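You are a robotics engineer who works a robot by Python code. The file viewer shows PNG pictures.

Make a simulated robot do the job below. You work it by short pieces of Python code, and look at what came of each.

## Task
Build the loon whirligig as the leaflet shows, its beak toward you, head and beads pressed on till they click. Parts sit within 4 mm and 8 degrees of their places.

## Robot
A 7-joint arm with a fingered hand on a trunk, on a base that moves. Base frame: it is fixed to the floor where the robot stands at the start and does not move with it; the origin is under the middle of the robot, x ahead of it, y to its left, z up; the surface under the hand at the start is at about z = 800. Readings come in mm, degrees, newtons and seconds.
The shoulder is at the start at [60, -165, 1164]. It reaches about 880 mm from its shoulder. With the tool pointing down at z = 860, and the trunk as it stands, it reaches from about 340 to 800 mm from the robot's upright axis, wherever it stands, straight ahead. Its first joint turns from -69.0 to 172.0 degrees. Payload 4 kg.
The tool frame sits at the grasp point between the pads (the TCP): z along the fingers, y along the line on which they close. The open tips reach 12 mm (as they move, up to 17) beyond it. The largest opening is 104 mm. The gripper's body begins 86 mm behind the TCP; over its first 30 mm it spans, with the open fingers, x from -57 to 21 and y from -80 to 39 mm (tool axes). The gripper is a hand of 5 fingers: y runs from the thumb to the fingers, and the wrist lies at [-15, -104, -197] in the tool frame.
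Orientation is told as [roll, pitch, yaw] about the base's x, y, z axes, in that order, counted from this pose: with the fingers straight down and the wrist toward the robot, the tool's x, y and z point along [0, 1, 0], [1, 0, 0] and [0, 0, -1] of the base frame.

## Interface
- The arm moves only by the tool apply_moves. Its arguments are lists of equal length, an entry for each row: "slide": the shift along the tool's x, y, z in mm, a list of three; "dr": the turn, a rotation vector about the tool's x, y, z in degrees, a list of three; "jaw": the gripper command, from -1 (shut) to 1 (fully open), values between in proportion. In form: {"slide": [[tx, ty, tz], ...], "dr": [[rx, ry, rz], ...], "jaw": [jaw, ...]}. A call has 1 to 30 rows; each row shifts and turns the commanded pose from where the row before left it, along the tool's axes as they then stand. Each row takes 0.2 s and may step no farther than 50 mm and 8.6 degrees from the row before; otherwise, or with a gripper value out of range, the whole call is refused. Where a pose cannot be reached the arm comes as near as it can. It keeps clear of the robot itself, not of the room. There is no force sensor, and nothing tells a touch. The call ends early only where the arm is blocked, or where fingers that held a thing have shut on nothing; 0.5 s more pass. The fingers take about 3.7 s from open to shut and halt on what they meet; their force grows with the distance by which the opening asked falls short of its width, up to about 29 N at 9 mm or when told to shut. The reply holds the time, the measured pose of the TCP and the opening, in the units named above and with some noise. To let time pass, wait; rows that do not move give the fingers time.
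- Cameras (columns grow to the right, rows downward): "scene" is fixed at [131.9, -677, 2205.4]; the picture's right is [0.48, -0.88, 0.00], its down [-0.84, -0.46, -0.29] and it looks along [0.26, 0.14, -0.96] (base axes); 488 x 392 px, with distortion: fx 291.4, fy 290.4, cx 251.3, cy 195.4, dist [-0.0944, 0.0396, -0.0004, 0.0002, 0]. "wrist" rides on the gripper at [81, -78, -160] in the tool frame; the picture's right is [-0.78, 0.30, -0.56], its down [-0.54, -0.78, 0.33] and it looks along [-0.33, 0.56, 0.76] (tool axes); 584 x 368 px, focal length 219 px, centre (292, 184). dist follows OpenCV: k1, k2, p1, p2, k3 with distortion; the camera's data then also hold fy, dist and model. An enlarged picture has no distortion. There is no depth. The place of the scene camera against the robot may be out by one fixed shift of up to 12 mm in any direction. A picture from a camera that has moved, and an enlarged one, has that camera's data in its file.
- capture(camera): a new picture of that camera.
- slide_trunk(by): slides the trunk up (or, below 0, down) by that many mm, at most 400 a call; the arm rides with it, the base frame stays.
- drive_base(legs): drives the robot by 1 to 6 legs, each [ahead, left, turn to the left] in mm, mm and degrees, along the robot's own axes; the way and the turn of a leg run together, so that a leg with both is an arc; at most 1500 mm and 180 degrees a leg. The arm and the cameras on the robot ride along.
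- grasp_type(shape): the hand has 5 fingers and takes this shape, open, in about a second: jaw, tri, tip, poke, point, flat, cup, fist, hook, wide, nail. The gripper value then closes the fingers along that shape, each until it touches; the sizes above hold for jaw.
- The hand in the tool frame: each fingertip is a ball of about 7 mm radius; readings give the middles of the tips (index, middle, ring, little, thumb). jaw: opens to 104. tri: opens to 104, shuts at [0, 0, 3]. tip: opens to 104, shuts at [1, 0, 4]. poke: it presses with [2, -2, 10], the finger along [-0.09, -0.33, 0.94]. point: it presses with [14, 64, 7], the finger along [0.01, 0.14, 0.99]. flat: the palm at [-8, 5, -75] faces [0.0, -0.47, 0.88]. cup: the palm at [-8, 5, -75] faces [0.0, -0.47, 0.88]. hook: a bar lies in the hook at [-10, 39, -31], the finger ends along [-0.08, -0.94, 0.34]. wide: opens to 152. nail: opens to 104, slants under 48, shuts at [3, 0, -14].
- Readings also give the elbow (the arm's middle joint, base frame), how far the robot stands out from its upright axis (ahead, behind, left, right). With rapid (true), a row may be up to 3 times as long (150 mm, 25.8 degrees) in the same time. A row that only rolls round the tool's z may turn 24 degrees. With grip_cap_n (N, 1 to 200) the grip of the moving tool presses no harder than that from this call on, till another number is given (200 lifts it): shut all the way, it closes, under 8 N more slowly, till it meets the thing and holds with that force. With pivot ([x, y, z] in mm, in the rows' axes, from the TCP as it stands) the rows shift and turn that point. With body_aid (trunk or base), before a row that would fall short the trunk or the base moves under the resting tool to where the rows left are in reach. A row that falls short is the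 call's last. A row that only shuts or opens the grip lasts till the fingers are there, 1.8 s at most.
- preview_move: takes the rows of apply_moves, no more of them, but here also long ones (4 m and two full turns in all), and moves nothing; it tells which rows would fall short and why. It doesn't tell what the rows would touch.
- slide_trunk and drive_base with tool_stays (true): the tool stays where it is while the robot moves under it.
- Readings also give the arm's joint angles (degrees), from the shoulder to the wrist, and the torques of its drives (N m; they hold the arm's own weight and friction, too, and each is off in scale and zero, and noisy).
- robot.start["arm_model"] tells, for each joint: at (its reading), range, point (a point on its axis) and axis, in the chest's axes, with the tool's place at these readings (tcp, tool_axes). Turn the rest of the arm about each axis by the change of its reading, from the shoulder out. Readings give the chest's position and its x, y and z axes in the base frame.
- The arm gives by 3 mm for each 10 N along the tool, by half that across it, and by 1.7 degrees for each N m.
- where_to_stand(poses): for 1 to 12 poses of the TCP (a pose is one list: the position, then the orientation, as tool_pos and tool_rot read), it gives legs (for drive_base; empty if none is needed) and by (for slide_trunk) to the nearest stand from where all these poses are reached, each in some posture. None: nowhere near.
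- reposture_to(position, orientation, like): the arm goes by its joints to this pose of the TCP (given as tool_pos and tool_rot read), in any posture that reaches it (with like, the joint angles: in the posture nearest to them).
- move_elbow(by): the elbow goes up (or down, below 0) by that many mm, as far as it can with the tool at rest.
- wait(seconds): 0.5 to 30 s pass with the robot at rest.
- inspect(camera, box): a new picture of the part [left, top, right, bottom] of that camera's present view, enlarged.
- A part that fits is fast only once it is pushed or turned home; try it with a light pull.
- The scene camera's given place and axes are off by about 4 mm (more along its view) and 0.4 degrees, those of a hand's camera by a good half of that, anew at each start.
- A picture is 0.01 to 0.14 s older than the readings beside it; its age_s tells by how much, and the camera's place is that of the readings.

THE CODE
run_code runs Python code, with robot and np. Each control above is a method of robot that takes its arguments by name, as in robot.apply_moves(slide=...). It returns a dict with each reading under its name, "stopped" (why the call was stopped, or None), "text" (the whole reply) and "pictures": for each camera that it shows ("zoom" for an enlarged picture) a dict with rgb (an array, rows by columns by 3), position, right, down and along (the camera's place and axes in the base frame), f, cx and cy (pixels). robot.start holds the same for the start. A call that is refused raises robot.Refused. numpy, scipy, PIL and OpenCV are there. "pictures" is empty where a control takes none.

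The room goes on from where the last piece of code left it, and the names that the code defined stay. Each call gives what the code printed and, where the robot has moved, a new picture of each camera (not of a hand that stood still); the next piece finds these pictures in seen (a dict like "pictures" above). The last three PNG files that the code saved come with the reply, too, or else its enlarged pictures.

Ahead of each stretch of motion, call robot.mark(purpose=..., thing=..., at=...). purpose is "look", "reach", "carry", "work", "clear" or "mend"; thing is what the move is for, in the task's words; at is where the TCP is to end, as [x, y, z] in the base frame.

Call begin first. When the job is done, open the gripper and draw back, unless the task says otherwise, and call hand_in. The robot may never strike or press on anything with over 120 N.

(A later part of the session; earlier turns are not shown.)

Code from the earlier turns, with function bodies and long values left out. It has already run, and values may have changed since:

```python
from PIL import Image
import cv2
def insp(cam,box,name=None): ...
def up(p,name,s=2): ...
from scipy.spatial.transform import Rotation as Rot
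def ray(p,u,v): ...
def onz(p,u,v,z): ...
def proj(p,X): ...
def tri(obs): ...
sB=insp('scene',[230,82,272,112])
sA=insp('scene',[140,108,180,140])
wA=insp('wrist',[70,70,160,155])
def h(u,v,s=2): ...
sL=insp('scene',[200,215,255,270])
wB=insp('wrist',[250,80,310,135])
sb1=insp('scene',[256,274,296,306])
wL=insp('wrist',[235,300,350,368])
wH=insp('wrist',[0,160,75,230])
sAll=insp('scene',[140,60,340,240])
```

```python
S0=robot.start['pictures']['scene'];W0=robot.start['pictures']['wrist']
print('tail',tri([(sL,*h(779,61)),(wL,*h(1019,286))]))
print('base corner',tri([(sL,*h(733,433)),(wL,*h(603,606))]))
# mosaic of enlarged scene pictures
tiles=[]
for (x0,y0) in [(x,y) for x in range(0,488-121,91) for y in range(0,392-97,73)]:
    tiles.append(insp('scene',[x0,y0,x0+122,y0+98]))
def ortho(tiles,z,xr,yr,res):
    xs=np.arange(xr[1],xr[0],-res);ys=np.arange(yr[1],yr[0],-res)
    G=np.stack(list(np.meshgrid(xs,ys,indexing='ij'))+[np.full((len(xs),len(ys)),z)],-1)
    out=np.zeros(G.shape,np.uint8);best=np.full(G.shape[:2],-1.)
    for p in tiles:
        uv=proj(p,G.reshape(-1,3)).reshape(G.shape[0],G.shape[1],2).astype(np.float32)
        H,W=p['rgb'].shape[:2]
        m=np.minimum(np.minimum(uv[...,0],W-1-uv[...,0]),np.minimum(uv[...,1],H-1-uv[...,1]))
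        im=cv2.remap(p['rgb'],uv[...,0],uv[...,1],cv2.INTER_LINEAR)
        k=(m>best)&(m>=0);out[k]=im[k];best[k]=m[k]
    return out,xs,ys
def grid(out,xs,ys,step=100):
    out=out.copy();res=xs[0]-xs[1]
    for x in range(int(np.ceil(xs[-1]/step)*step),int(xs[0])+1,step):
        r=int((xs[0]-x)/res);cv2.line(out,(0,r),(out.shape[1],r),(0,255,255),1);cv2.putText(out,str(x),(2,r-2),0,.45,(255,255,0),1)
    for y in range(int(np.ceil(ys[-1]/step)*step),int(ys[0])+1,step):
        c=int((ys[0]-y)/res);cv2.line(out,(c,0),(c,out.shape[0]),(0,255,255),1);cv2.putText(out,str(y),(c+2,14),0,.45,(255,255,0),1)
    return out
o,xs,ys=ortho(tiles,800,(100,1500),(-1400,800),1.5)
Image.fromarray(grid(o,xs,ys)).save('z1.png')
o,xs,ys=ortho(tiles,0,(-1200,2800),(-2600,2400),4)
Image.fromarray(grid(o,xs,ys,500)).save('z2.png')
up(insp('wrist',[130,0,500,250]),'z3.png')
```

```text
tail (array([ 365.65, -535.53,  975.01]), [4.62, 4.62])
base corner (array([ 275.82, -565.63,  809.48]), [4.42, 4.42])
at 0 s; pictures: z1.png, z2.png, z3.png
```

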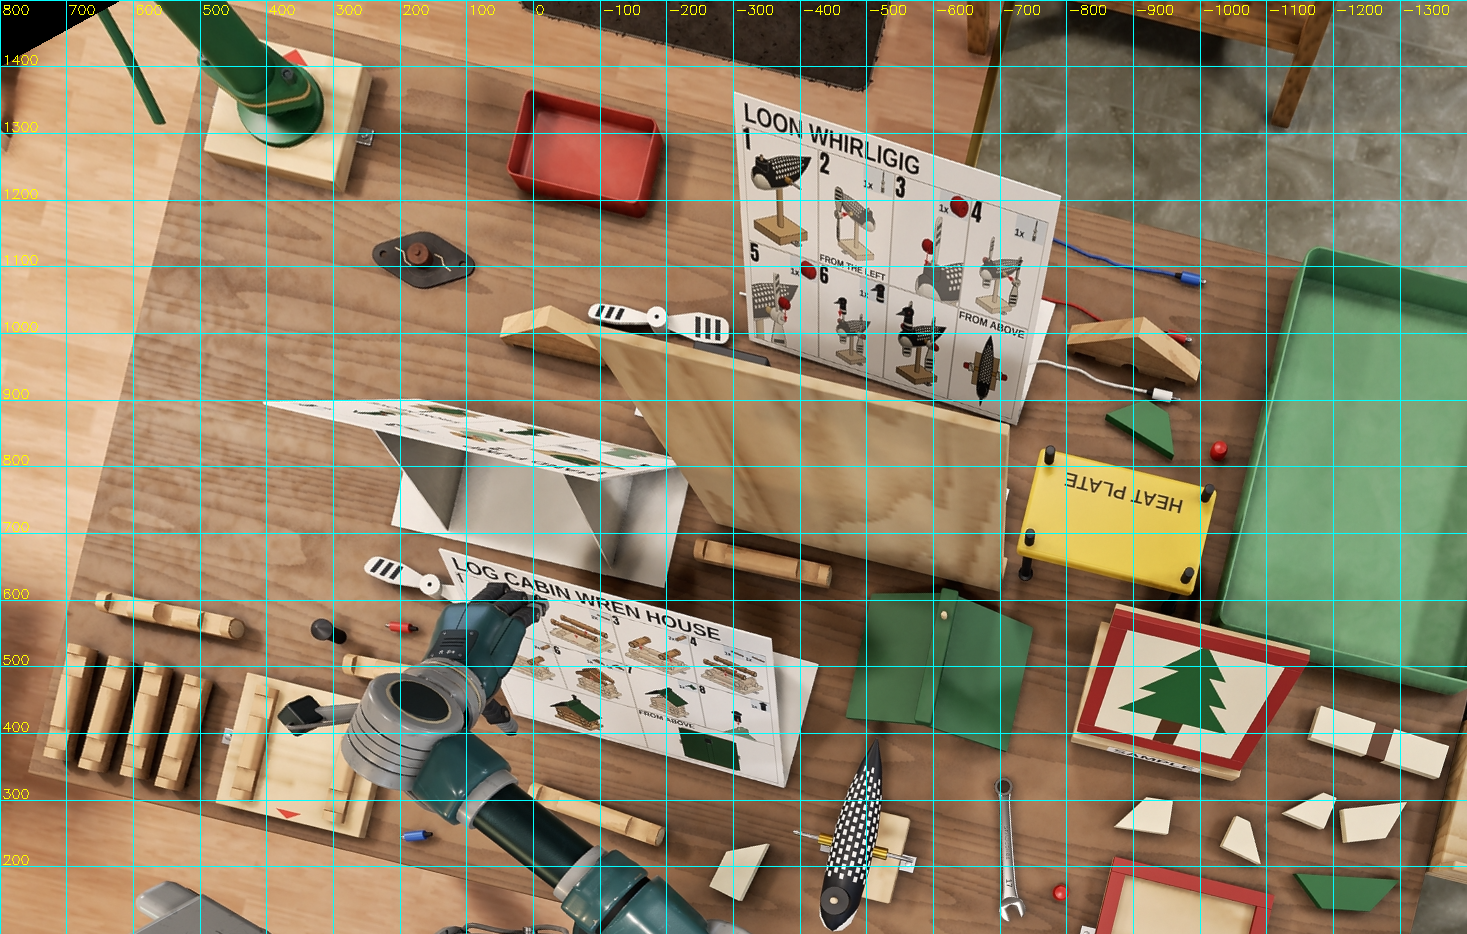

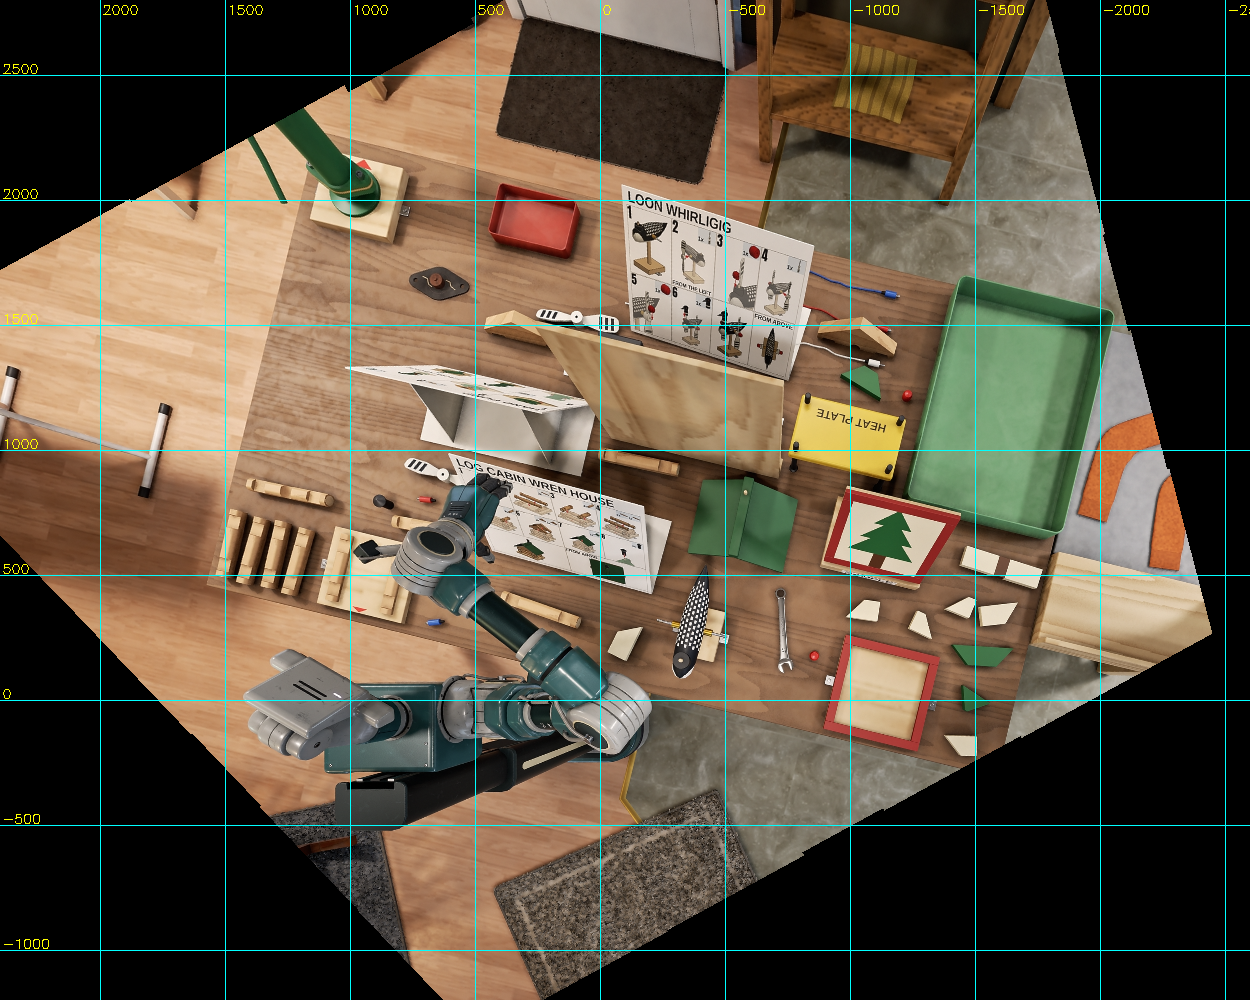

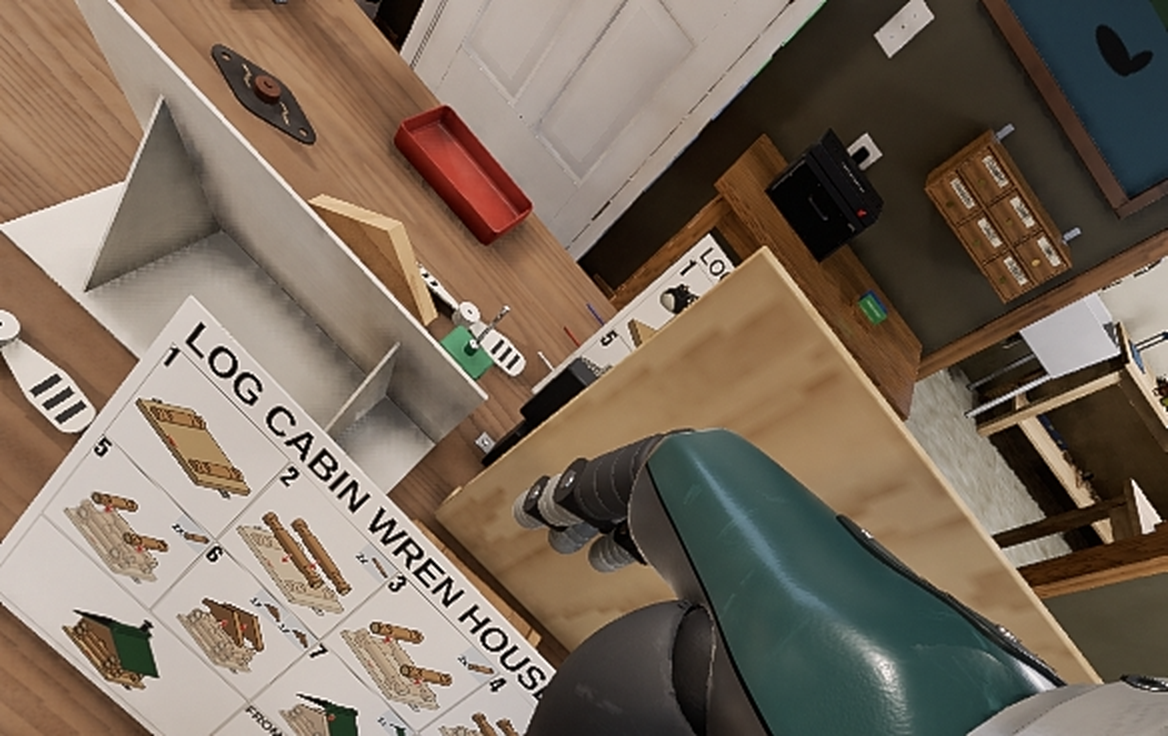

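```python
import time
for i in range(4):
    r=robot.capture(camera='wrist');print(r['text']);p=r['pictures']['wrist'];print(p['position'],p['along']*1000)
print([m for m in dir(robot) if not m.startswith('_')])
up(insp('scene',[0,0,200,160]),'z1.png')
up(insp('scene',[0,140,200,300]),'z2.png')
up(insp('scene',[300,120,488,320]),'z3.png')
```

```text
taken
[ 310.4 -111.6 1419. ] [ 554.3 -334.2 -762.3]
taken
[ 310.4 -111.6 1419. ] [ 554.3 -334.2 -762.3]
taken
[ 310.4 -111.6 1419. ] [ 554.3 -334.2 -762.3]
taken
[ 310.4 -111.6 1419. ] [ 554.3 -334.2 -762.3]
['Refused', 'start']
at 0 s; pictures: z1.png, z2.png, z3.png
```

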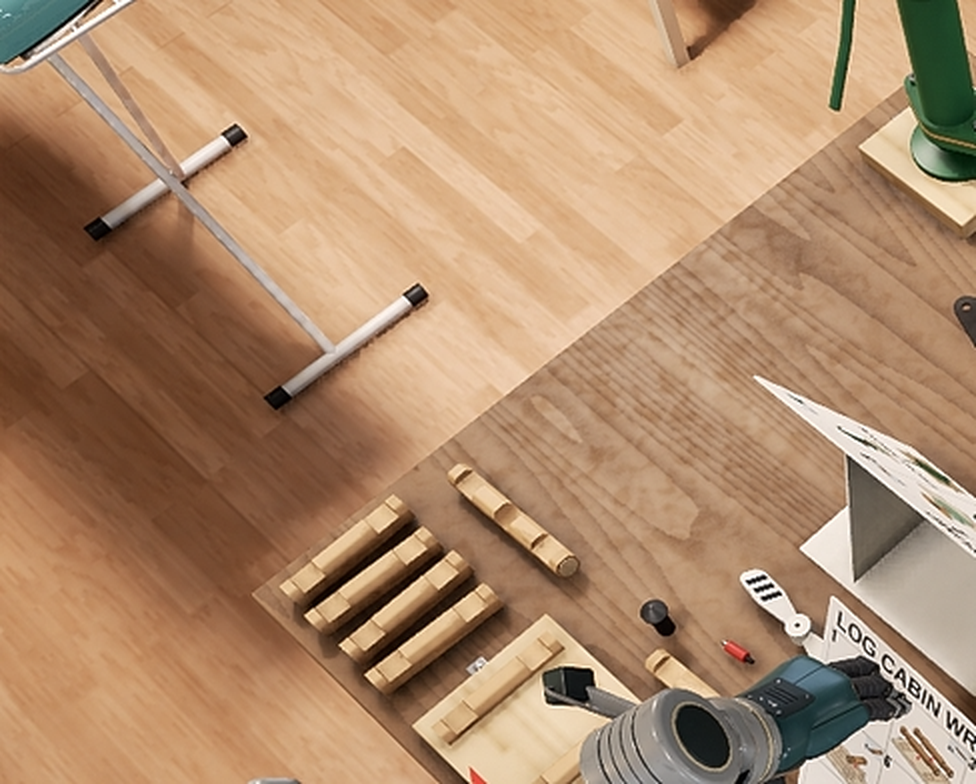

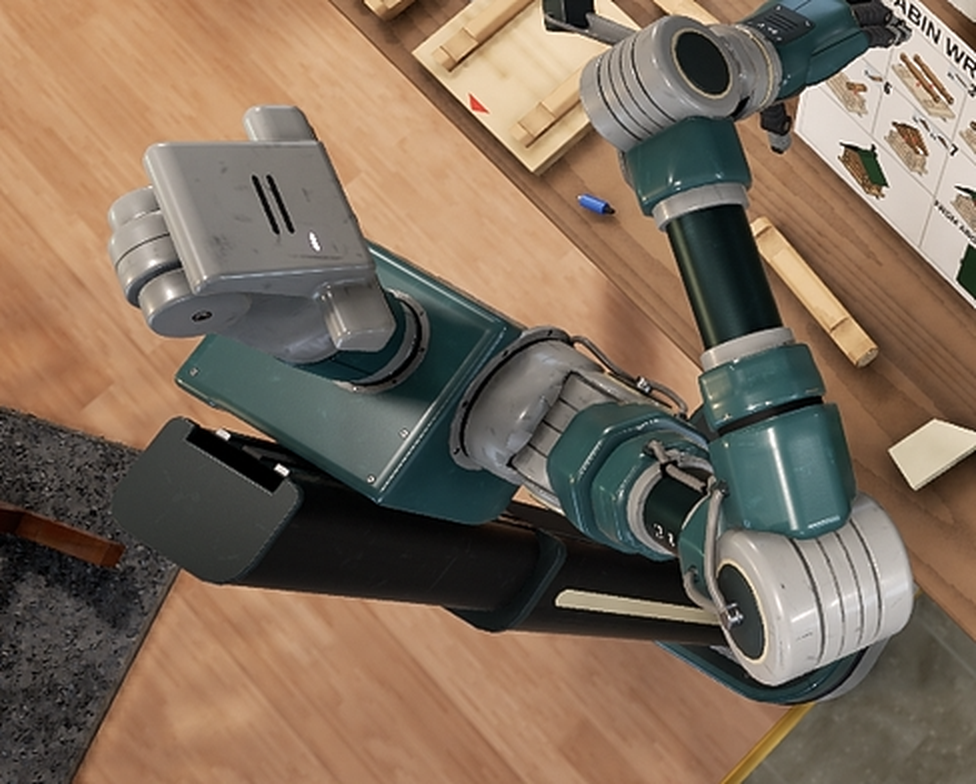

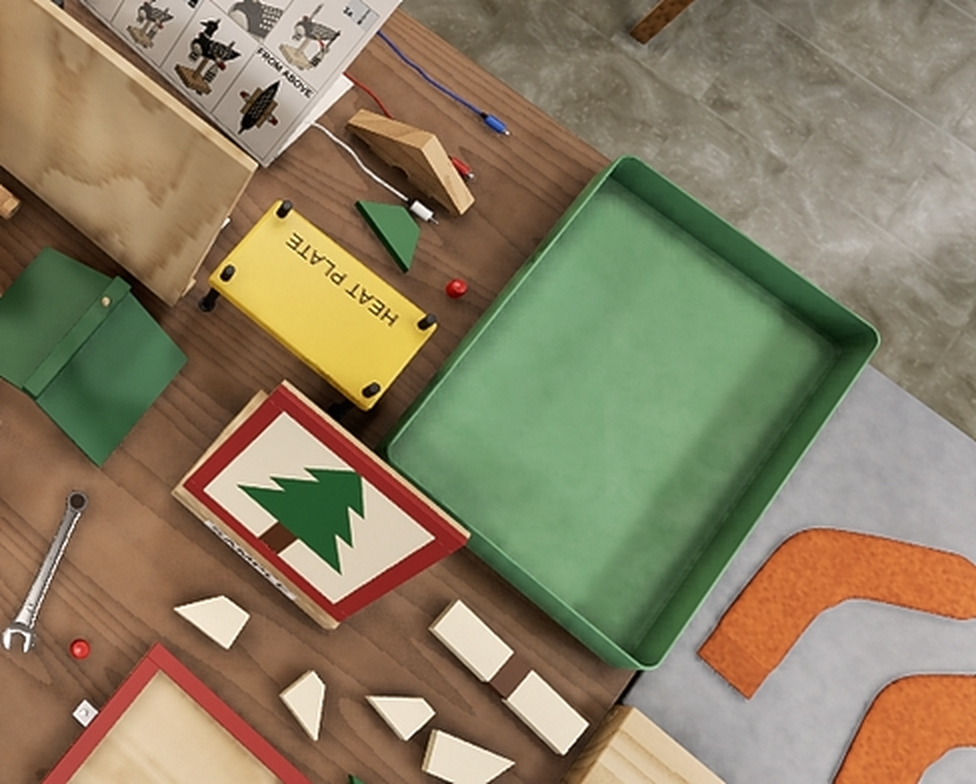

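```python
from scipy.interpolate import CubicSpline, PchipInterpolator
from scipy.optimize import least_squares
R0=np.array([[0,1,0],[1,0,0],[0,0,-1.]]).T
def Rof(rpy): return Rot.from_euler('xyz',rpy,degrees=True).as_matrix()@R0
def rpy(R): return Rot.from_matrix(R@R0.T).as_euler('xyz',degrees=True)
def Rv(v): return Rot.from_rotvec(np.radians(v)).as_matrix()
def rv(R): return np.degrees(Rot.from_matrix(R).as_rotvec())
class St: pass
st=St(); st.r=robot.start; st.p=np.array(robot.start['tool_pos']); st.R=Rof(robot.start['tool_rot']); st.j=1.0
LOG=[]
def jw(w): return float(np.clip(w/52-1,-1,1))
def upd(r,sync=False,show=True):
    st.r=r;LOG.append({k:v for k,v in r.items() if k!='pictures'})
    st.mp=np.array(r['tool_pos']);st.mR=Rof(r['tool_rot'])
    if sync: st.p=st.mp.copy();st.R=st.mR.copy()
    if show:
        print(r['text']);print('stopped',r['stopped'],'cmd',st.p,'err',st.mp-st.p,rv(st.mR@st.R.T))
    return r
upd(robot.start,show=False)
def plan(wps,v=36,w=7.0,blend=3,ease=2):
    # wps: (p,R,jaw) corners; corners are rounded, start and stop eased
    P=[st.p];Q=[st.R];J=[st.j]
    for p,R,j in wps:
        P.append(np.array(p,float));Q.append(Q[-1] if R is None else R);J.append(J[-1] if j is None else j)
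    T=[0]
    for i in range(1,len(P)):
        T.append(T[-1]+max(np.linalg.norm(P[i]-P[i-1])/v,np.linalg.norm(rv(Q[i-1].T@Q[i]))/w,abs(J[i]-J[i-1])/0.11,1e-3))
    T=np.array(T)
    def at(t):
        t=min(max(t,0),T[-1]);i=min(max(np.searchsorted(T,t),1),len(T)-1);a=(t-T[i-1])/(T[i]-T[i-1])
        return P[i-1]+(P[i]-P[i-1])*a,Q[i-1]@Rv(rv(Q[i-1].T@Q[i])*a),J[i-1]+(J[i]-J[i-1])*a
    def sm(t):
        b=min(blend/2,t,T[-1]-t)
        if b<1e-6: return at(t)
        S=[at(t+x) for x in np.linspace(-b,b,9)]
        return np.mean([s[0] for s in S],0),Rot.from_matrix(np.array([s[1] for s in S])).mean().as_matrix(),np.mean([s[2] for s in S])
    n=1
    while True:
        sp=np.array([min(1,(i+1)/(ease+1),(n-i)/(ease+1)) for i in range(n)])
        if sp.sum()>=T[-1]-1e-9: break
        n+=1
    ts=np.cumsum(sp)/sp.sum()*T[-1]
    return [sm(t) for t in ts]
def rows(poses,p=None,R=None):
    p=st.p if p is None else p;R=st.R if R is None else R
    S=[];D=[];J=[]
    for q,Q,j in poses:
        S.append([round(float(x),3) for x in R.T@(q-p)]);D.append([round(float(x),3) for x in rv(R.T@Q)]);J.append(float(np.clip(j,-1,1)));p,R=q,Q
    return dict(slide=S,dr=D,jaw=J)
def run(poses,show=True,**kw):
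    for i in range(0,len(poses),30):
        ch=poses[i:i+30]
        r=robot.apply_moves(**rows(ch),**kw)
        st.p,st.R,st.j=np.array(ch[-1][0]),ch[-1][1],ch[-1][2]
        upd(r,show=show and (i+30>=len(poses) or bool(r['stopped'])))
        if r['stopped']: print('STOPPED',r['stopped']);break
    return r
def prev(poses):
    k=int(np.ceil(len(poses)/30));ps=poses[::-1][::k][::-1]
    r=robot.preview_move(**rows(ps));print(len(poses),r['text']);return r
wAll=insp('wrist',[130,0,500,250])
print('board top left',tri([(sAll,*h(689,228,3)),(wAll,*h(763,247))]))
print('pump leaflet top right',tri([(sAll,*h(573,428,3)),(wAll,*h(486,398))]))
print('loon leaflet top left',tri([(sAll,*h(1088,33,3)),(wAll,*h(710,234))]))
print('gable top',tri([(sAll,*h(640,188,3)),(wAll,*h(389,231))]))
print('pump leaflet top left',onz(sAll,*h(172,95,3),1065),'cabin top right',onz(sAll,*h(703,783,3),1065))
print('hubA on 824',onz(sA,*h(536,450),824),onz(wA,*h(589,346),824))
print('tips',onz(wA,*h(322,70),812),onz(wA,*h(850,652),812))
ps=plan([([480,60,1215],None,None),([590,135,1120],Rof([0,0,-18]),jw(56)),([612,140,930],None,None)])
prev(ps)
```

```text
board top left (array([ 721.84, -270.68, 1255.87]), [3.93, 3.93])
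pump leaflet top right (array([ 657.94, -201.19, 1066.41]), [4.1, 4.1])
loon leaflet top left (array([1136.12, -368.14, 1061.26]), [2.5, 2.5])
gable top (array([968.25, -55.42, 878.93]), [2.64, 2.64])
pump leaflet top left [ 752.84  201.88 1065.  ] cabin top right [ 468.75 -414.19 1065.  ]
hubA on 824 [615.82 141.65 824.  ] [624.82 144.44 824.  ]
tips [661.28 243.36 812.  ] [590.    46.18 812.  ]
24 would fall short: row 7, 8, 9, 10, 11, 12, 13, 14, 15, 16, 17, 18, 22 (row 7: joint 2 at its end (1 is at the shoulder); short by 15.0 mm and 0.0 degrees; another posture of the arm reaches the last pose; with body_aid the robot looks for a place from which the rows are in reach)
fingertips at the last pose, as now bent (base frame): [[667.0, 130.0, 926.0], [663.0, 113.0, 925.0], [657.0, 97.0, 929.0], [651.0, 83.0, 948.0], [554.0, 160.0, 927.0]]
at 0 s; pictures: scene, wrist, 056_zoom.png
```

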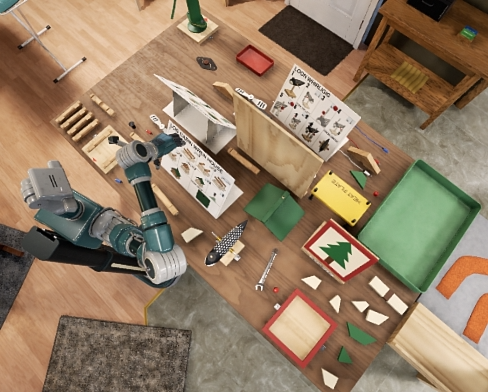

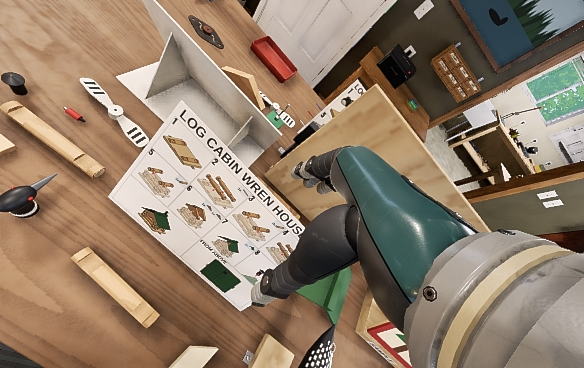

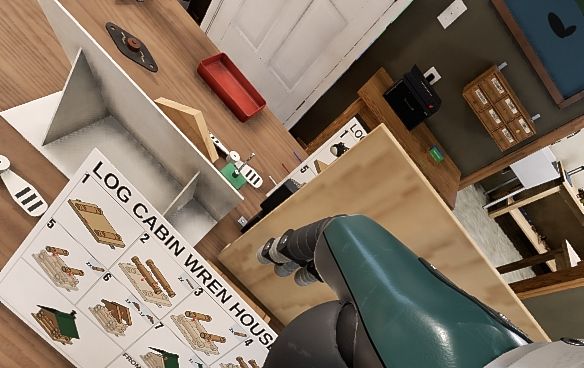

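```python
AM=robot.start['arm_model']
A_at=np.array(AM['at']);A_rng=np.array(AM['range']);A_pt=np.array(AM['point']);A_ax=np.array(AM['axis']);A_ax/=np.linalg.norm(A_ax,axis=1)[:,None]
A_tcp=np.array(AM['tcp']);A_R=np.array(AM['tool_axes']).T
def rod(a,t):
    K=np.array([[0,-a[2],a[1]],[a[2],0,-a[0]],[-a[1],a[0],0]]);return np.eye(3)+np.sin(t)*K+(1-np.cos(t))*K@K
def fk(q,base):
    x,y,hd,z=base
    R=rod([0,0,1],np.radians(hd));t=np.array([x,y,z],float);pts=[];axs=[]
    for i in range(7):
        pts.append(R@A_pt[i]+t);axs.append(R@A_ax[i])
        Ri=rod(A_ax[i],np.radians(q[i]-A_at[i]))
        t=t+R@(A_pt[i]-Ri@A_pt[i]);R=R@Ri
    return R@A_tcp+t,R@A_R,np.array(pts),np.array(axs)
def ik(p,R,base,q0,it=60):
    q=np.array(q0,float)
    for k in range(it):
        t,Q,pts,axs=fk(q,base)
        e=np.r_[p-t,300*Rot.from_matrix(R@Q.T).as_rotvec()]
        if np.linalg.norm(e)<0.05: break
        J=np.vstack([np.cross(axs,t-pts).T,300*axs.T])
        free=np.ones(7)
        for _ in range(2):
            Jf=J*free
            dq=np.degrees(Jf.T@np.linalg.solve(Jf@Jf.T+100*np.eye(6),e))
            bad=((q>=A_rng[:,1]-1e-6)&(dq>0))|((q<=A_rng[:,0]+1e-6)&(dq<0))
            if not bad.any():break
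            free[bad]=0
        dq*=min(1,20/(np.abs(dq).max()+1e-9))
        q=np.clip(q+dq,A_rng[:,0],A_rng[:,1])
    return q,np.linalg.norm(e)
def margin(q): return np.min(np.minimum(q-A_rng[:,0],A_rng[:,1]-q))
rng=np.random.default_rng(0)
def sols(p,R,base,n=60):
    out=[]
    for i in range(n):
        q,e=ik(np.array(p,float),R,base,rng.uniform(A_rng[:,0],A_rng[:,1]))
        if e<0.5: out.append(q)
    return sorted(out,key=lambda q:-margin(q))
def shows(p,R,base,k=8,n=60):
    for q in sols(p,R,base,n)[:k]:
        print(np.round(q),'m',round(margin(q)),'elbow',np.round(fk(q,base)[2][3]))
TH=-13.
Xp=np.array([np.cos(np.radians(TH)),np.sin(np.radians(TH)),0]);Yp=np.array([-Xp[1],Xp[0],0]);Z=np.array([0,0,1.])
RL=np.array([-Z,Xp,-Yp]).T;RR=np.array([Z,Xp,Yp]).T
print('axle tips',onz(sL,*h(268,240),960),onz(sL,*h(657,605),960),'collars',onz(sL,*h(350,316),960),onz(sL,*h(570,525),960),'peg',onz(sL,*h(262,590),1010))
print('wingA');shows([618,141,818],Rof([0,0,-19]),(0,0,0,1164))
for b in [(-300,-300,-13,1164),(-250,-250,-13,1164),(-250,-100,-13,1164),(-200,0,-13,1164)]:
    print('L',b);shows([238,-420,960],RL,b,6)
for b in [(-300,-300,-13,1164),(-350,-450,-13,1164)]:
    print('R',b);shows([205,-580,960],RR,b,6)
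```

```text
axle tips [ 239.32 -423.08  960.  ] [ 200.81 -581.85  960.  ] collars [ 231.28 -457.1   960.  ] [ 208.83 -547.29  960.  ] peg [ 147.23 -483.96 1010.  ]
wingA
[  82.   -4. -106.   65.   50.  -76.  100.] m 19 elbow [ 392. -120. 1110.]
[  84.   -5. -110.   65. -126.   74.  -78.] m 18 elbow [ 394. -116. 1124.]
[  71.   -2.  -88.   65. -146.   84.  -89.] m 18 elbow [ 379. -127. 1054.]
[  84.   -5. -110.   65.   54.  -73.  102.] m 18 elbow [ 394. -115. 1125.]
[  85.   -5. -111.   65.   55.  -73.  102.] m 18 elbow [ 394. -114. 1127.]
[  87.   -6. -114.   65. -122.   71.  -77.] m 17 elbow [ 394. -110. 1137.]
[  91.   -8. -121.   65.   65.  -67.  106.] m 15 elbow [ 393.  -98. 1160.]
[ 52.  -8. -58.  65.   4. -90.  72.] m 15 elbow [330. -97. 969.]
L (-300, -300, -13, 1164)
[  37.  -16.  -52.   70.  -74. -108.  -15.] m 7 elbow [ -55. -413.  914.]
[  36.  -17.  -50.   70.  -76. -107.  -15.] m 6 elbow [ -59. -407.  912.]
[  35.  -17.  -48.   70.  -78. -105.  -16.] m 6 elbow [ -63. -402.  910.]
[  35.  -18.  -48.   70.  -78. -105.  -16.] m 5 elbow [ -64. -401.  910.]
[  39.  -15.  -54.   70.  -71. -110.  -14.] m 5 elbow [ -49. -420.  918.]
[  39.  -14.  -55.   70.  -70. -111.  -14.] m 4 elbow [ -48. -422.  919.]
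L (-250, -250, -13, 1164)
[  25.  -10.  -46.   89.  -83. -103.  -23.] m 12 elbow [ -61. -386.  870.]
[ 24. -11. -45.  89.  96. 101. 157.] m 12 elbow [ -66. -379.  868.]
[ 26.  -9. -47.  89.  98. 103. 157.] m 12 elbow [ -60. -389.  871.]
[ 23. -13. -42.  89.  93.  98. 156.] m 10 elbow [ -73. -367.  866.]
[ 21. -14. -40.  89.  91.  96. 156.] m 9 elbow [ -80. -356.  865.]
[ 19. -17. -37.  89. -92. -93. -24.] m 6 elbow [ -88. -340.  865.]
L (-250, -100, -13, 1164)
[ 21.   3. -31. 100. -74. -88. -26.] m 26 elbow [ -96. -311.  854.]
[ 22.   4. -32. 100. 107.  89. 155.] m 17 elbow [ -95. -316.  855.]
[ 17.  -6. -22. 100. -82. -78. -28.] m 17 elbow [-108. -257.  846.]
[ 16.  -6. -22. 100.  97.  78. 152.] m 17 elbow [-109. -255.  846.]
[ 16.  -7. -21. 100.  97.  77. 152.] m 16 elbow [-109. -252.  846.]
[ 16.  -7. -20. 100.  96.  76. 152.] m 16 elbow [-110. -246.  846.]
L (-200, 0, -13, 1164)
[ 12.  13. -19. 111. -66. -80. -28.] m 33 elbow [-107. -260.  844.]
[ 14.  18. -23. 111. -63. -85. -26.] m 30 elbow [-104. -288.  854.]
[ 15.  19. -25. 111. -62. -86. -25.] m 29 elbow [-103. -296.  857.]
[ 10.   5. -12. 111. -71. -71. -31.] m 28 elbow [-107. -214.  834.]
[ 18.  24. -30. 111. -58. -91. -22.] m 24 elbow [ -98. -322.  870.]
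[ 17.  23. -29. 111. 121.  90. 157.] m 15 elbow [-100. -317.  867.]
R (-300, -300, -13, 1164)
[ 13.  21.  13.  91.  99. -66.  20.] m 44 elbow [-219. -613.  861.]
[ 58.  67. -86.  91.  27.  36. 133.] m 39 elbow [-224. -798. 1087.]
[ 17.   8.  25.  91.  86. -80.  21.] m 31 elbow [-178. -555.  850.]
[ 45.  66. -69.  91.  15.  34. 142.] m 30 elbow [-236. -792. 1062.]
[ 19.   6.  28.  91.  83. -83.  21.] m 29 elbow [-167. -541.  851.]
[  77.   66. -111.   91. -137.  -41.  -58.] m 27 elbow [-203. -800. 1123.]
R (-350, -450, -13, 1164)
[ 23.  35. -31.  98. 110. -24.  23.] m 46 elbow [-249. -830.  909.]
[ 53.  51. -79.  98.  44.  15. 111.] m 46 elbow [-205. -909. 1032.]
[ 55.  51. -81.  98.  48.  16. 107.] m 46 elbow [-202. -910. 1038.]
[  63.   52.  -91.   98. -119.  -20.  -82.] m 45 elbow [-191. -914. 1060.]
[ 27.  40. -39.  98. 122. -19.  16.] m 42 elbow [-244. -853.  931.]
[  73.   51. -106.   98.   73.   27.   91.] m 41 elbow [-172. -914. 1094.]
at 0 s; pictures: none, as the robot has not moved
```

```python
b0=(1.9,-4,0,1164.7)
for tp in ([540,110,1160],[560,135,1130],[480,100,1140]):
  for seed in ([82,-4,-106,65,50,-76,100],[110,0,-120,65,70,-70,100],[70,0,-80,70,30,-90,90]):
    q,e=ik(np.array(tp,float),Rof([0,0,-19]),b0,seed)
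    print(tp,np.round(q),round(e,2),np.round(fk(q,b0)[2][3]))
q1,e=ik(np.array([540,110,1140.]),Rof([0,0,-19]),b0,[100,0,-110,65,60,-70,100]);print(q1)
for a in np.linspace(0,1,11):
    t,Q,pts,_=fk(A_at+(q1-A_at)*a,b0);print(round(a,1),np.round(t),np.round(pts[3]),np.round(pts[5]),np.round(Q[:,2],2))
```

```text
[540, 110, 1160] [ 113.    6.  -84.   85.   74. -104.   93.] 0.04 [ 374. -179. 1298.]
[540, 110, 1160] [ 128.    5. -104.   85.   92.  -87.   95.] 0.0 [ 330. -172. 1373.]
[540, 110, 1160] [ 102.    3.  -71.   85.   61. -115.   89.] 0.0 [ 392. -166. 1243.]
[560, 135, 1130] [ 110.    1.  -86.   79.   71. -101.   93.] 0.01 [ 381. -153. 1281.]
[560, 135, 1130] [ 124.   -0. -106.   79.   90.  -85.   95.] 0.0 [ 344. -144. 1352.]
[560, 135, 1130] [  95.   -2.  -67.   79.   50. -115.   84.] 0.01 [ 398. -134. 1202.]
[480, 100, 1140] [ 111.    9.  -82.   99.   77. -109.  104.] 0.0 [ 375. -197. 1292.]
[480, 100, 1140] [ 131.    8. -103.   99.   93.  -89.  106.] 0.0 [ 321. -193. 1383.]
[480, 100, 1140] [ 105.    8.  -76.   99.   71. -115.  102.] 0.0 [ 387. -191. 1260.]
[119.62   6.04 -96.04  86.62  82.93 -94.09  96.76]
0.0 [ 387. -189. 1260.] [  70. -430. 1380.] [ 282. -203. 1458.] [ 0. -0. -1.]
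0.1 [ 402. -168. 1319.] [  43. -470. 1316.] [ 280. -301. 1451.] [ 0.09  0.75 -0.66]
0.2 [ 423. -198. 1411.] [  45. -496. 1245.] [ 289. -377. 1416.] [0.18 0.97 0.15]
0.3 [ 460. -278. 1473.] [  75. -505. 1180.] [ 320. -417. 1368.] [0.27 0.54 0.8 ]
0.4 [ 530. -348. 1468.] [ 129. -498. 1133.] [ 371. -414. 1325.] [ 0.51 -0.09  0.86]
0.5 [ 623. -339. 1412.] [ 196. -473. 1110.] [ 430. -367. 1301.] [ 0.83 -0.36  0.43]
0.6 [ 695. -238. 1345.] [ 265. -434. 1117.] [ 480. -284. 1302.] [ 0.98 -0.16 -0.13]
0.7 [ 708.  -91. 1284.] [ 323. -382. 1151.] [ 505. -177. 1318.] [ 0.8   0.17 -0.58]
0.8 [ 666.   38. 1226.] [ 362. -320. 1205.] [ 500.  -63. 1337.] [ 0.43  0.31 -0.85]
0.9 [ 599.  107. 1172.] [ 373. -252. 1269.] [ 472.   43. 1345.] [ 0.13  0.21 -0.97]
1.0 [ 540.  110. 1140.] [ 357. -181. 1332.] [ 436.  130. 1337.] [ 0.  0. -1.]
at 0 s; pictures: none, as the robot has not moved
```

```python
tp=[500,120,1160]
q1,e=ik(np.array(tp,float),Rof([0,0,-19]),b0,[118,8,-92,92,82,-98,100]);print(q1,e)
for a in np.linspace(0.4,1,7):
    t,Q,pts,_=fk(A_at+(q1-A_at)*a,b0);print(round(a,1),np.round(t))
robot.mark(purpose='reach',thing='left wing',at=[618,141,818])
upd(robot.grasp_type(shape='tri'))
try:
    r=upd(robot.reposture_to(position=tp,orientation=[0,0,-19],like=[float(x) for x in q1]),sync=True)
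except robot.Refused as ex: print('refused',ex)
```

```text
[ 120.21    5.48  -90.4    90.65   83.89 -100.3   100.64] 0.004566569250406427
0.4 [ 515. -347. 1486.]
0.5 [ 606. -339. 1433.]
0.6 [ 677. -237. 1370.]
0.7 [ 687.  -86. 1312.]
0.8 [ 638.   47. 1254.]
0.9 [ 565.  118. 1198.]
1.0 [ 500.  120. 1160.]
time_s: 0.9
tool_pos: [388.1, -192.5, 1259.3]
tool_rot: [0.2, 0.1, -0.2]
grip_width: 102.1
shape: tri
fingertips: [[8.3, 58.0, 2.9], [-8.4, 59.5, 3.6], [-24.4, -8.1, -50.0], [-35.9, -9.0, -54.8], [0.7, -59.6, 2.1]]
joint angles: [1.5, 126.5, 42.0, 119.2, -64.0, 76.7, -130.4]
joint torques: [5.16, 7.98, 4.41, -4.95, -0.53, -0.5, -0.02]
elbow: [69.0, -431.4, 1377.3]
trunk travel left (down, up): [-659.0, 251.0]
robot x, y, heading: [3.5, 3.1, 0.1]
stands out: [463.0, 240.0, 240.0, 514.0]
chest position: [1.8, -4.0, 1164.7]
chest axes: [[1.0, 0.0, -0.001], [0.0, 1.0, 0.003], [0.001, -0.003, 1.0]]
stopped None cmd [ 388.5 -192.8 1259.2] err [-0.4  0.3  0.1] [ 0.1  0.1 -0. ]
time_s: 7.4
tool_pos: [499.5, 121.1, 1160.1]
tool_rot: [0.1, 0.1, -18.8]
grip_width: 102.2
shape: tri
fingertips: [[8.3, 58.0, 2.9], [-8.4, 59.5, 3.6], [-24.4, -7.1, -55.5], [-35.9, -7.9, -61.5], [-0.9, -60.2, 1.8]]
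joint angles: [121.5, 5.4, -91.3, 90.9, 85.0, -99.5, 100.9]
joint torques: [15.02, 2.6, 6.54, -2.57, -0.69, -0.14, -0.02]
elbow: [351.0, -175.6, 1342.5]
trunk travel left (down, up): [-659.0, 251.0]
robot x, y, heading: [3.5, 3.1, 0.1]
stands out: [571.0, 240.0, 240.0, 240.0]
chest position: [2.6, -1.1, 1164.6]
chest axes: [[1.0, 0.0, -0.0026], [0.0, 1.0, 0.0007], [0.0026, -0.0007, 1.0]]
stopped None cmd [ 499.5  121.1 1160.1] err [0. 0. 0.] [0. 0. 0.]
at 7 s; pictures: scene, wrist
```

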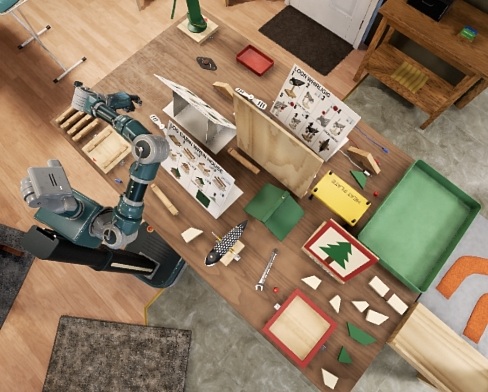

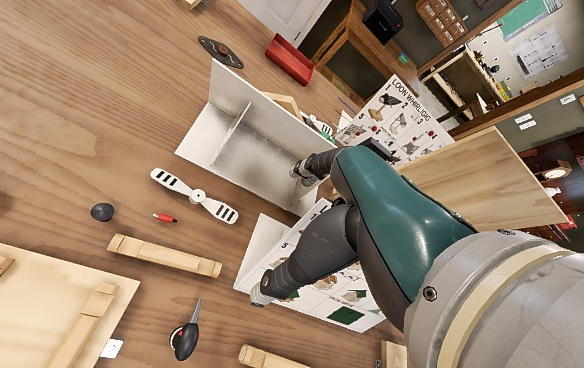

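```python
def zoomat(cam,X,half,name=None,s=2):
    p=robot.capture(camera=cam)['pictures'][cam]
    u,v=proj(p,X);H,W=p['rgb'].shape[:2];hv=half*H/W
    box=[max(0,u-half),max(0,v-hv),min(W,u+half),min(H,v+hv)]
    z=insp(cam,[int(round(b)) for b in box]);z['tp']=st.mp.copy();z['tR']=st.mR.copy();z['k']=len(LOG)-1
    if name: up(z,name,s)
    return z
def blobs(p,thr=110,amin=15,ring=170):
    g=cv2.cvtColor(p['rgb'],cv2.COLOR_RGB2GRAY).astype(float)
    n,lab,stt,cen=cv2.connectedComponentsWithStats((g<thr).astype(np.uint8))
    out=[]
    for i in range(1,n):
        if stt[i,4]<amin or stt[i,4]>20000: continue
        m=(lab==i).astype(np.uint8);r=cv2.dilate(m,np.ones((7,7)))-cv2.dilate(m,np.ones((3,3)))
        if np.percentile(g[r>0],25)>ring: out.append((round(cen[i][0],2),round(cen[i][1],2),int(stt[i,4])))
    return sorted(out)
wA2=zoomat('wrist',[620,142,820],52,'z1.png')
sA2=zoomat('scene',[620,142,820],20)
print(blobs(wA2,130));print(blobs(wA,130));print(blobs(sA2,130))
wH2=zoomat('wrist',[405,120,860],55,'z2.png')
sH=zoomat('scene',[405,120,860],20,'z3.png')
```

```text
[(np.float64(67.92), np.float64(49.64), 1154), (np.float64(105.3), np.float64(71.38), 1112), (np.float64(141.63), np.float64(92.61), 1083), (np.float64(282.61), np.float64(166.9), 213), (np.float64(402.87), np.float64(249.07), 1220), (np.float64(433.76), np.float64(266.9), 1198), (np.float64(464.09), np.float64(284.24), 1181)]
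[(np.float64(182.76), np.float64(56.21), 536), (np.float64(202.27), np.float64(77.7), 536), (np.float64(221.59), np.float64(98.99), 528), (np.float64(294.35), np.float64(172.72), 110), (np.float64(366.2), np.float64(262.89), 682), (np.float64(384.43), np.float64(282.99), 675), (np.float64(402.48), np.float64(302.97), 670), (np.float64(450.75), np.float64(354.2), 385), (np.float64(506.15), np.float64(274.32), 202), (np.float64(551.26), np.float64(220.82), 261), (np.float64(579.02), np.float64(198.7), 189)]
[(np.float64(27.24), np.float64(379.98), 1406), (np.float64(138.0), np.float64(83.41), 730), (np.float64(156.77), np.float64(104.52), 739), (np.float64(175.76), np.float64(125.7), 745), (np.float64(243.71), np.float64(200.77), 145), (np.float64(354.5), np.float64(192.76), 467), (np.float64(391.59), np.float64(221.52), 800), (np.float64(427.47), np.float64(255.45), 803)]
at 7 s; pictures: z1.png, z2.png, z3.png
```

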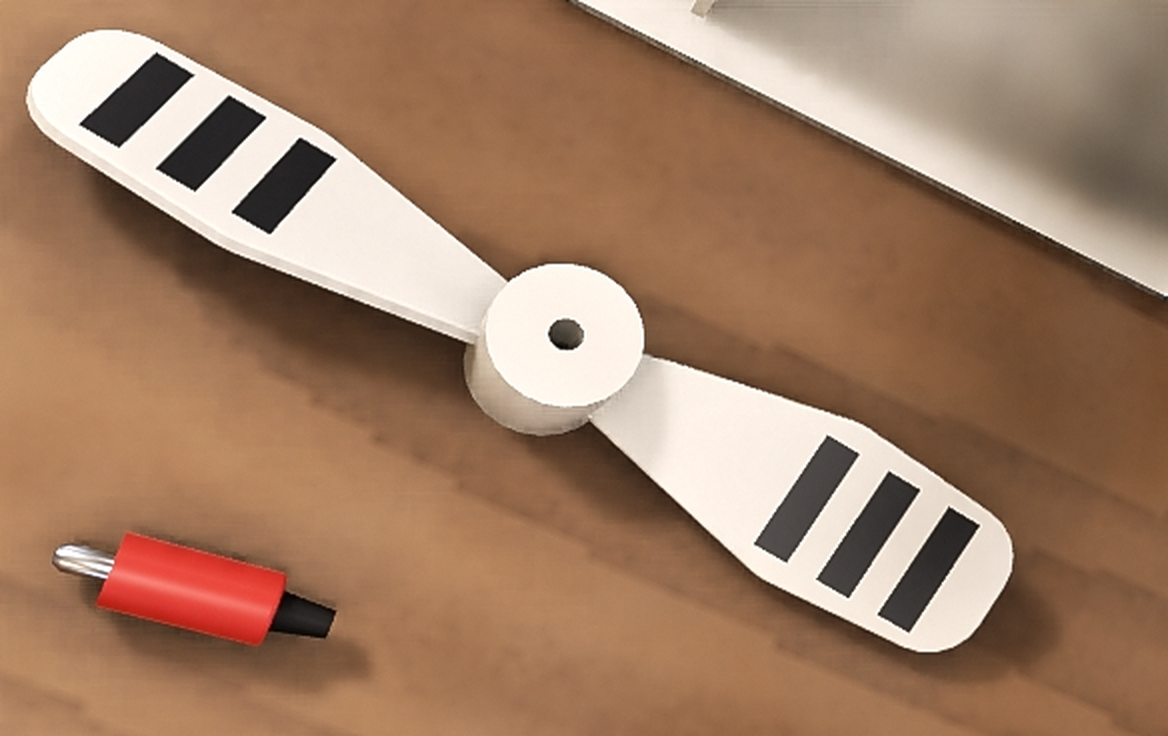

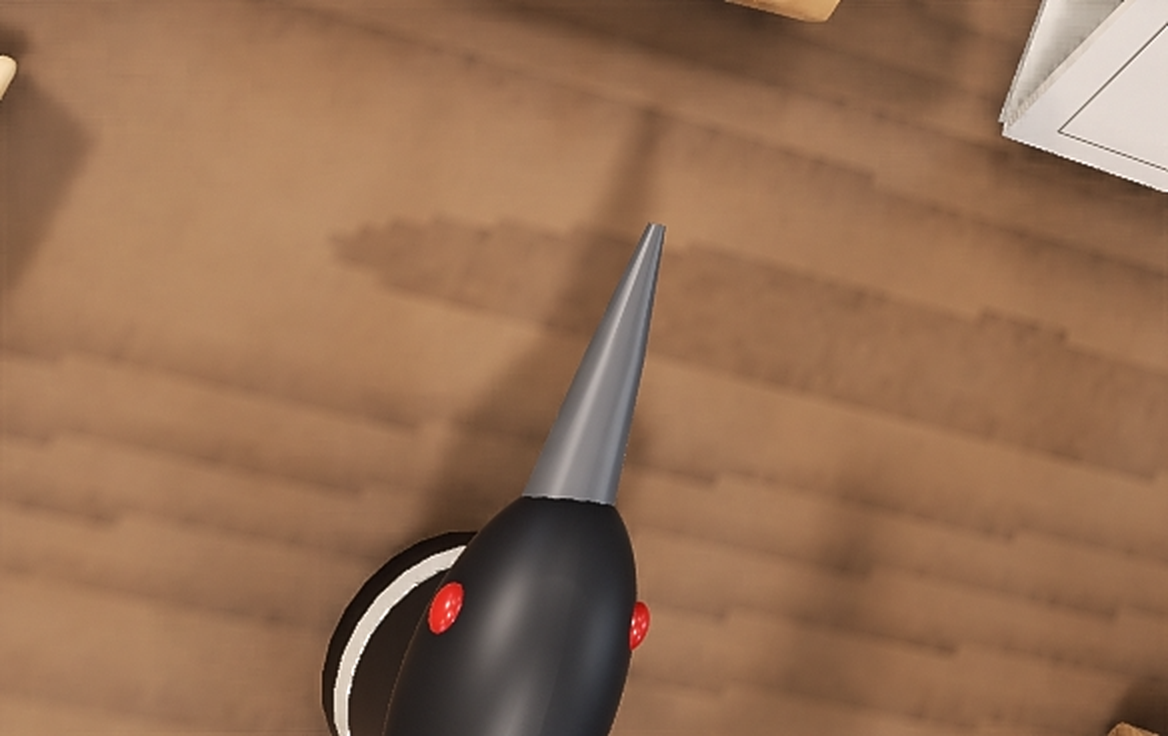

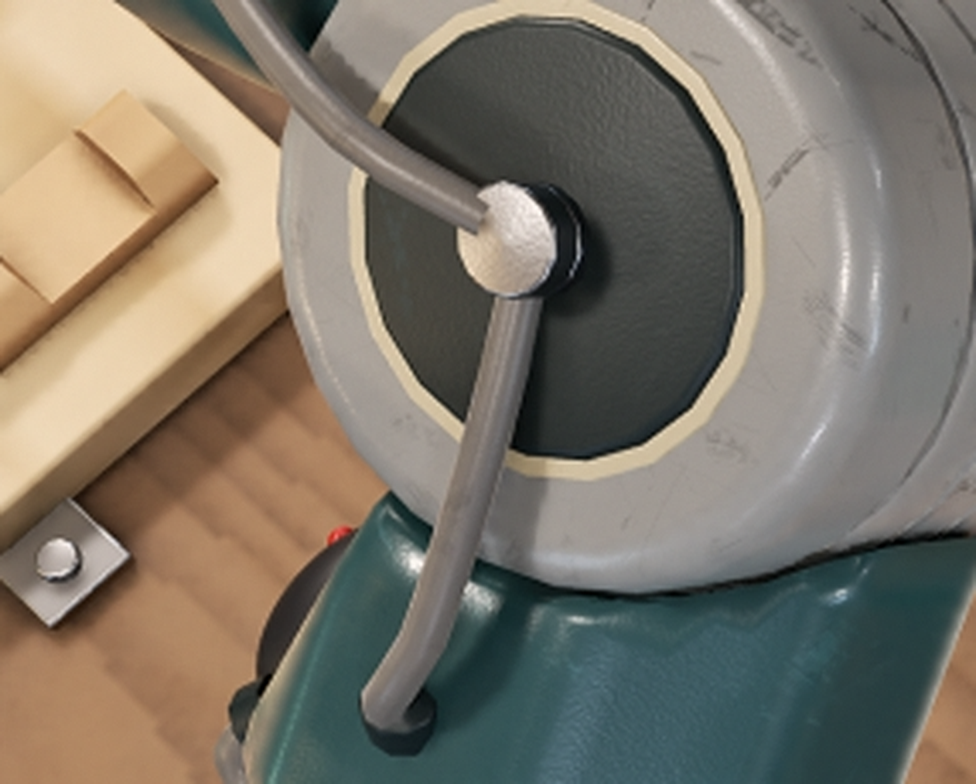

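```python
bA=blobs(wA,130)[:7];bA2=blobs(wA2,130)
PA=[]
for a,b in zip(bA,bA2):
    X,e=tri([(wA,a[0],a[1]),(wA2,b[0],b[1])]);PA.append(X);print(X,e)
PA=np.array(PA);d=PA[0]-PA[6];print(np.degrees(np.arctan2(d[1],d[0]))-90,np.linalg.norm(d))
print('beak',tri([(wH,*h(597,145)),(wH2,*h(657,225))]),'eye',tri([(wH,*h(325,408)),(wH2,*h(636,625))]))
wH2b=zoomat('wrist',[372,112,865],58,'z2.png')
wB2=zoomat('wrist',[1000,-190,840],40,'z1.png')
for z in (wA,wH,wB,wL,wAll): z['tp']=np.array(robot.start['tool_pos']);z['tR']=Rof(robot.start['tool_rot']);z['k']=0
for z in (wA,wA2):
    print(z['tR'].T@(z['position']-z['tp']),(z['tR'].T@np.array([z['right'],z['down'],z['along']]).T).T*1000)
ps=plan([([600,142,1000],Rof([0,0,-20]),jw(70)),([620,143,890],None,jw(56))])
prev(ps);
```

```text
[658.21 230.28 809.37] [0.39, 0.39]
[653.11 216.17 809.37] [0.4, 0.4]
[648.07 202.16 809.25] [0.42, 0.42]
[627.55 147.04 818.04] [0.43, 0.43]
[606.65  92.11 808.66] [0.42, 0.42]
[601.57  78.01 808.65] [0.41, 0.41]
[596.53  63.94 808.6 ] [0.35, 0.35]
-20.3461003653089 177.41098984011154
beak (array([425.57, 110.11, 852.64]), [0.34, 0.34]) eye (array([368.3 , 103.79, 859.31]), [0.23, 0.23])
[  81.21  -78.38 -159.66] [[-775.39  297.81 -556.75]
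 [-536.09 -776.34  331.36]
 [-333.59  555.46  761.72]]
[  80.8   -79.03 -160.02] [[-776.25  294.57 -557.27]
 [-533.62 -777.66  332.33]
 [-335.5   555.38  760.85]]
12 every row is in reach
fingertips at the last pose, as now bent (base frame): [[678.0, 128.0, 887.0], [673.0, 112.0, 886.0], [606.0, 120.0, 945.0], [601.0, 110.0, 951.0], [564.0, 162.0, 888.0]]
at 7 s; pictures: scene, wrist, z2.png, z1.png
```

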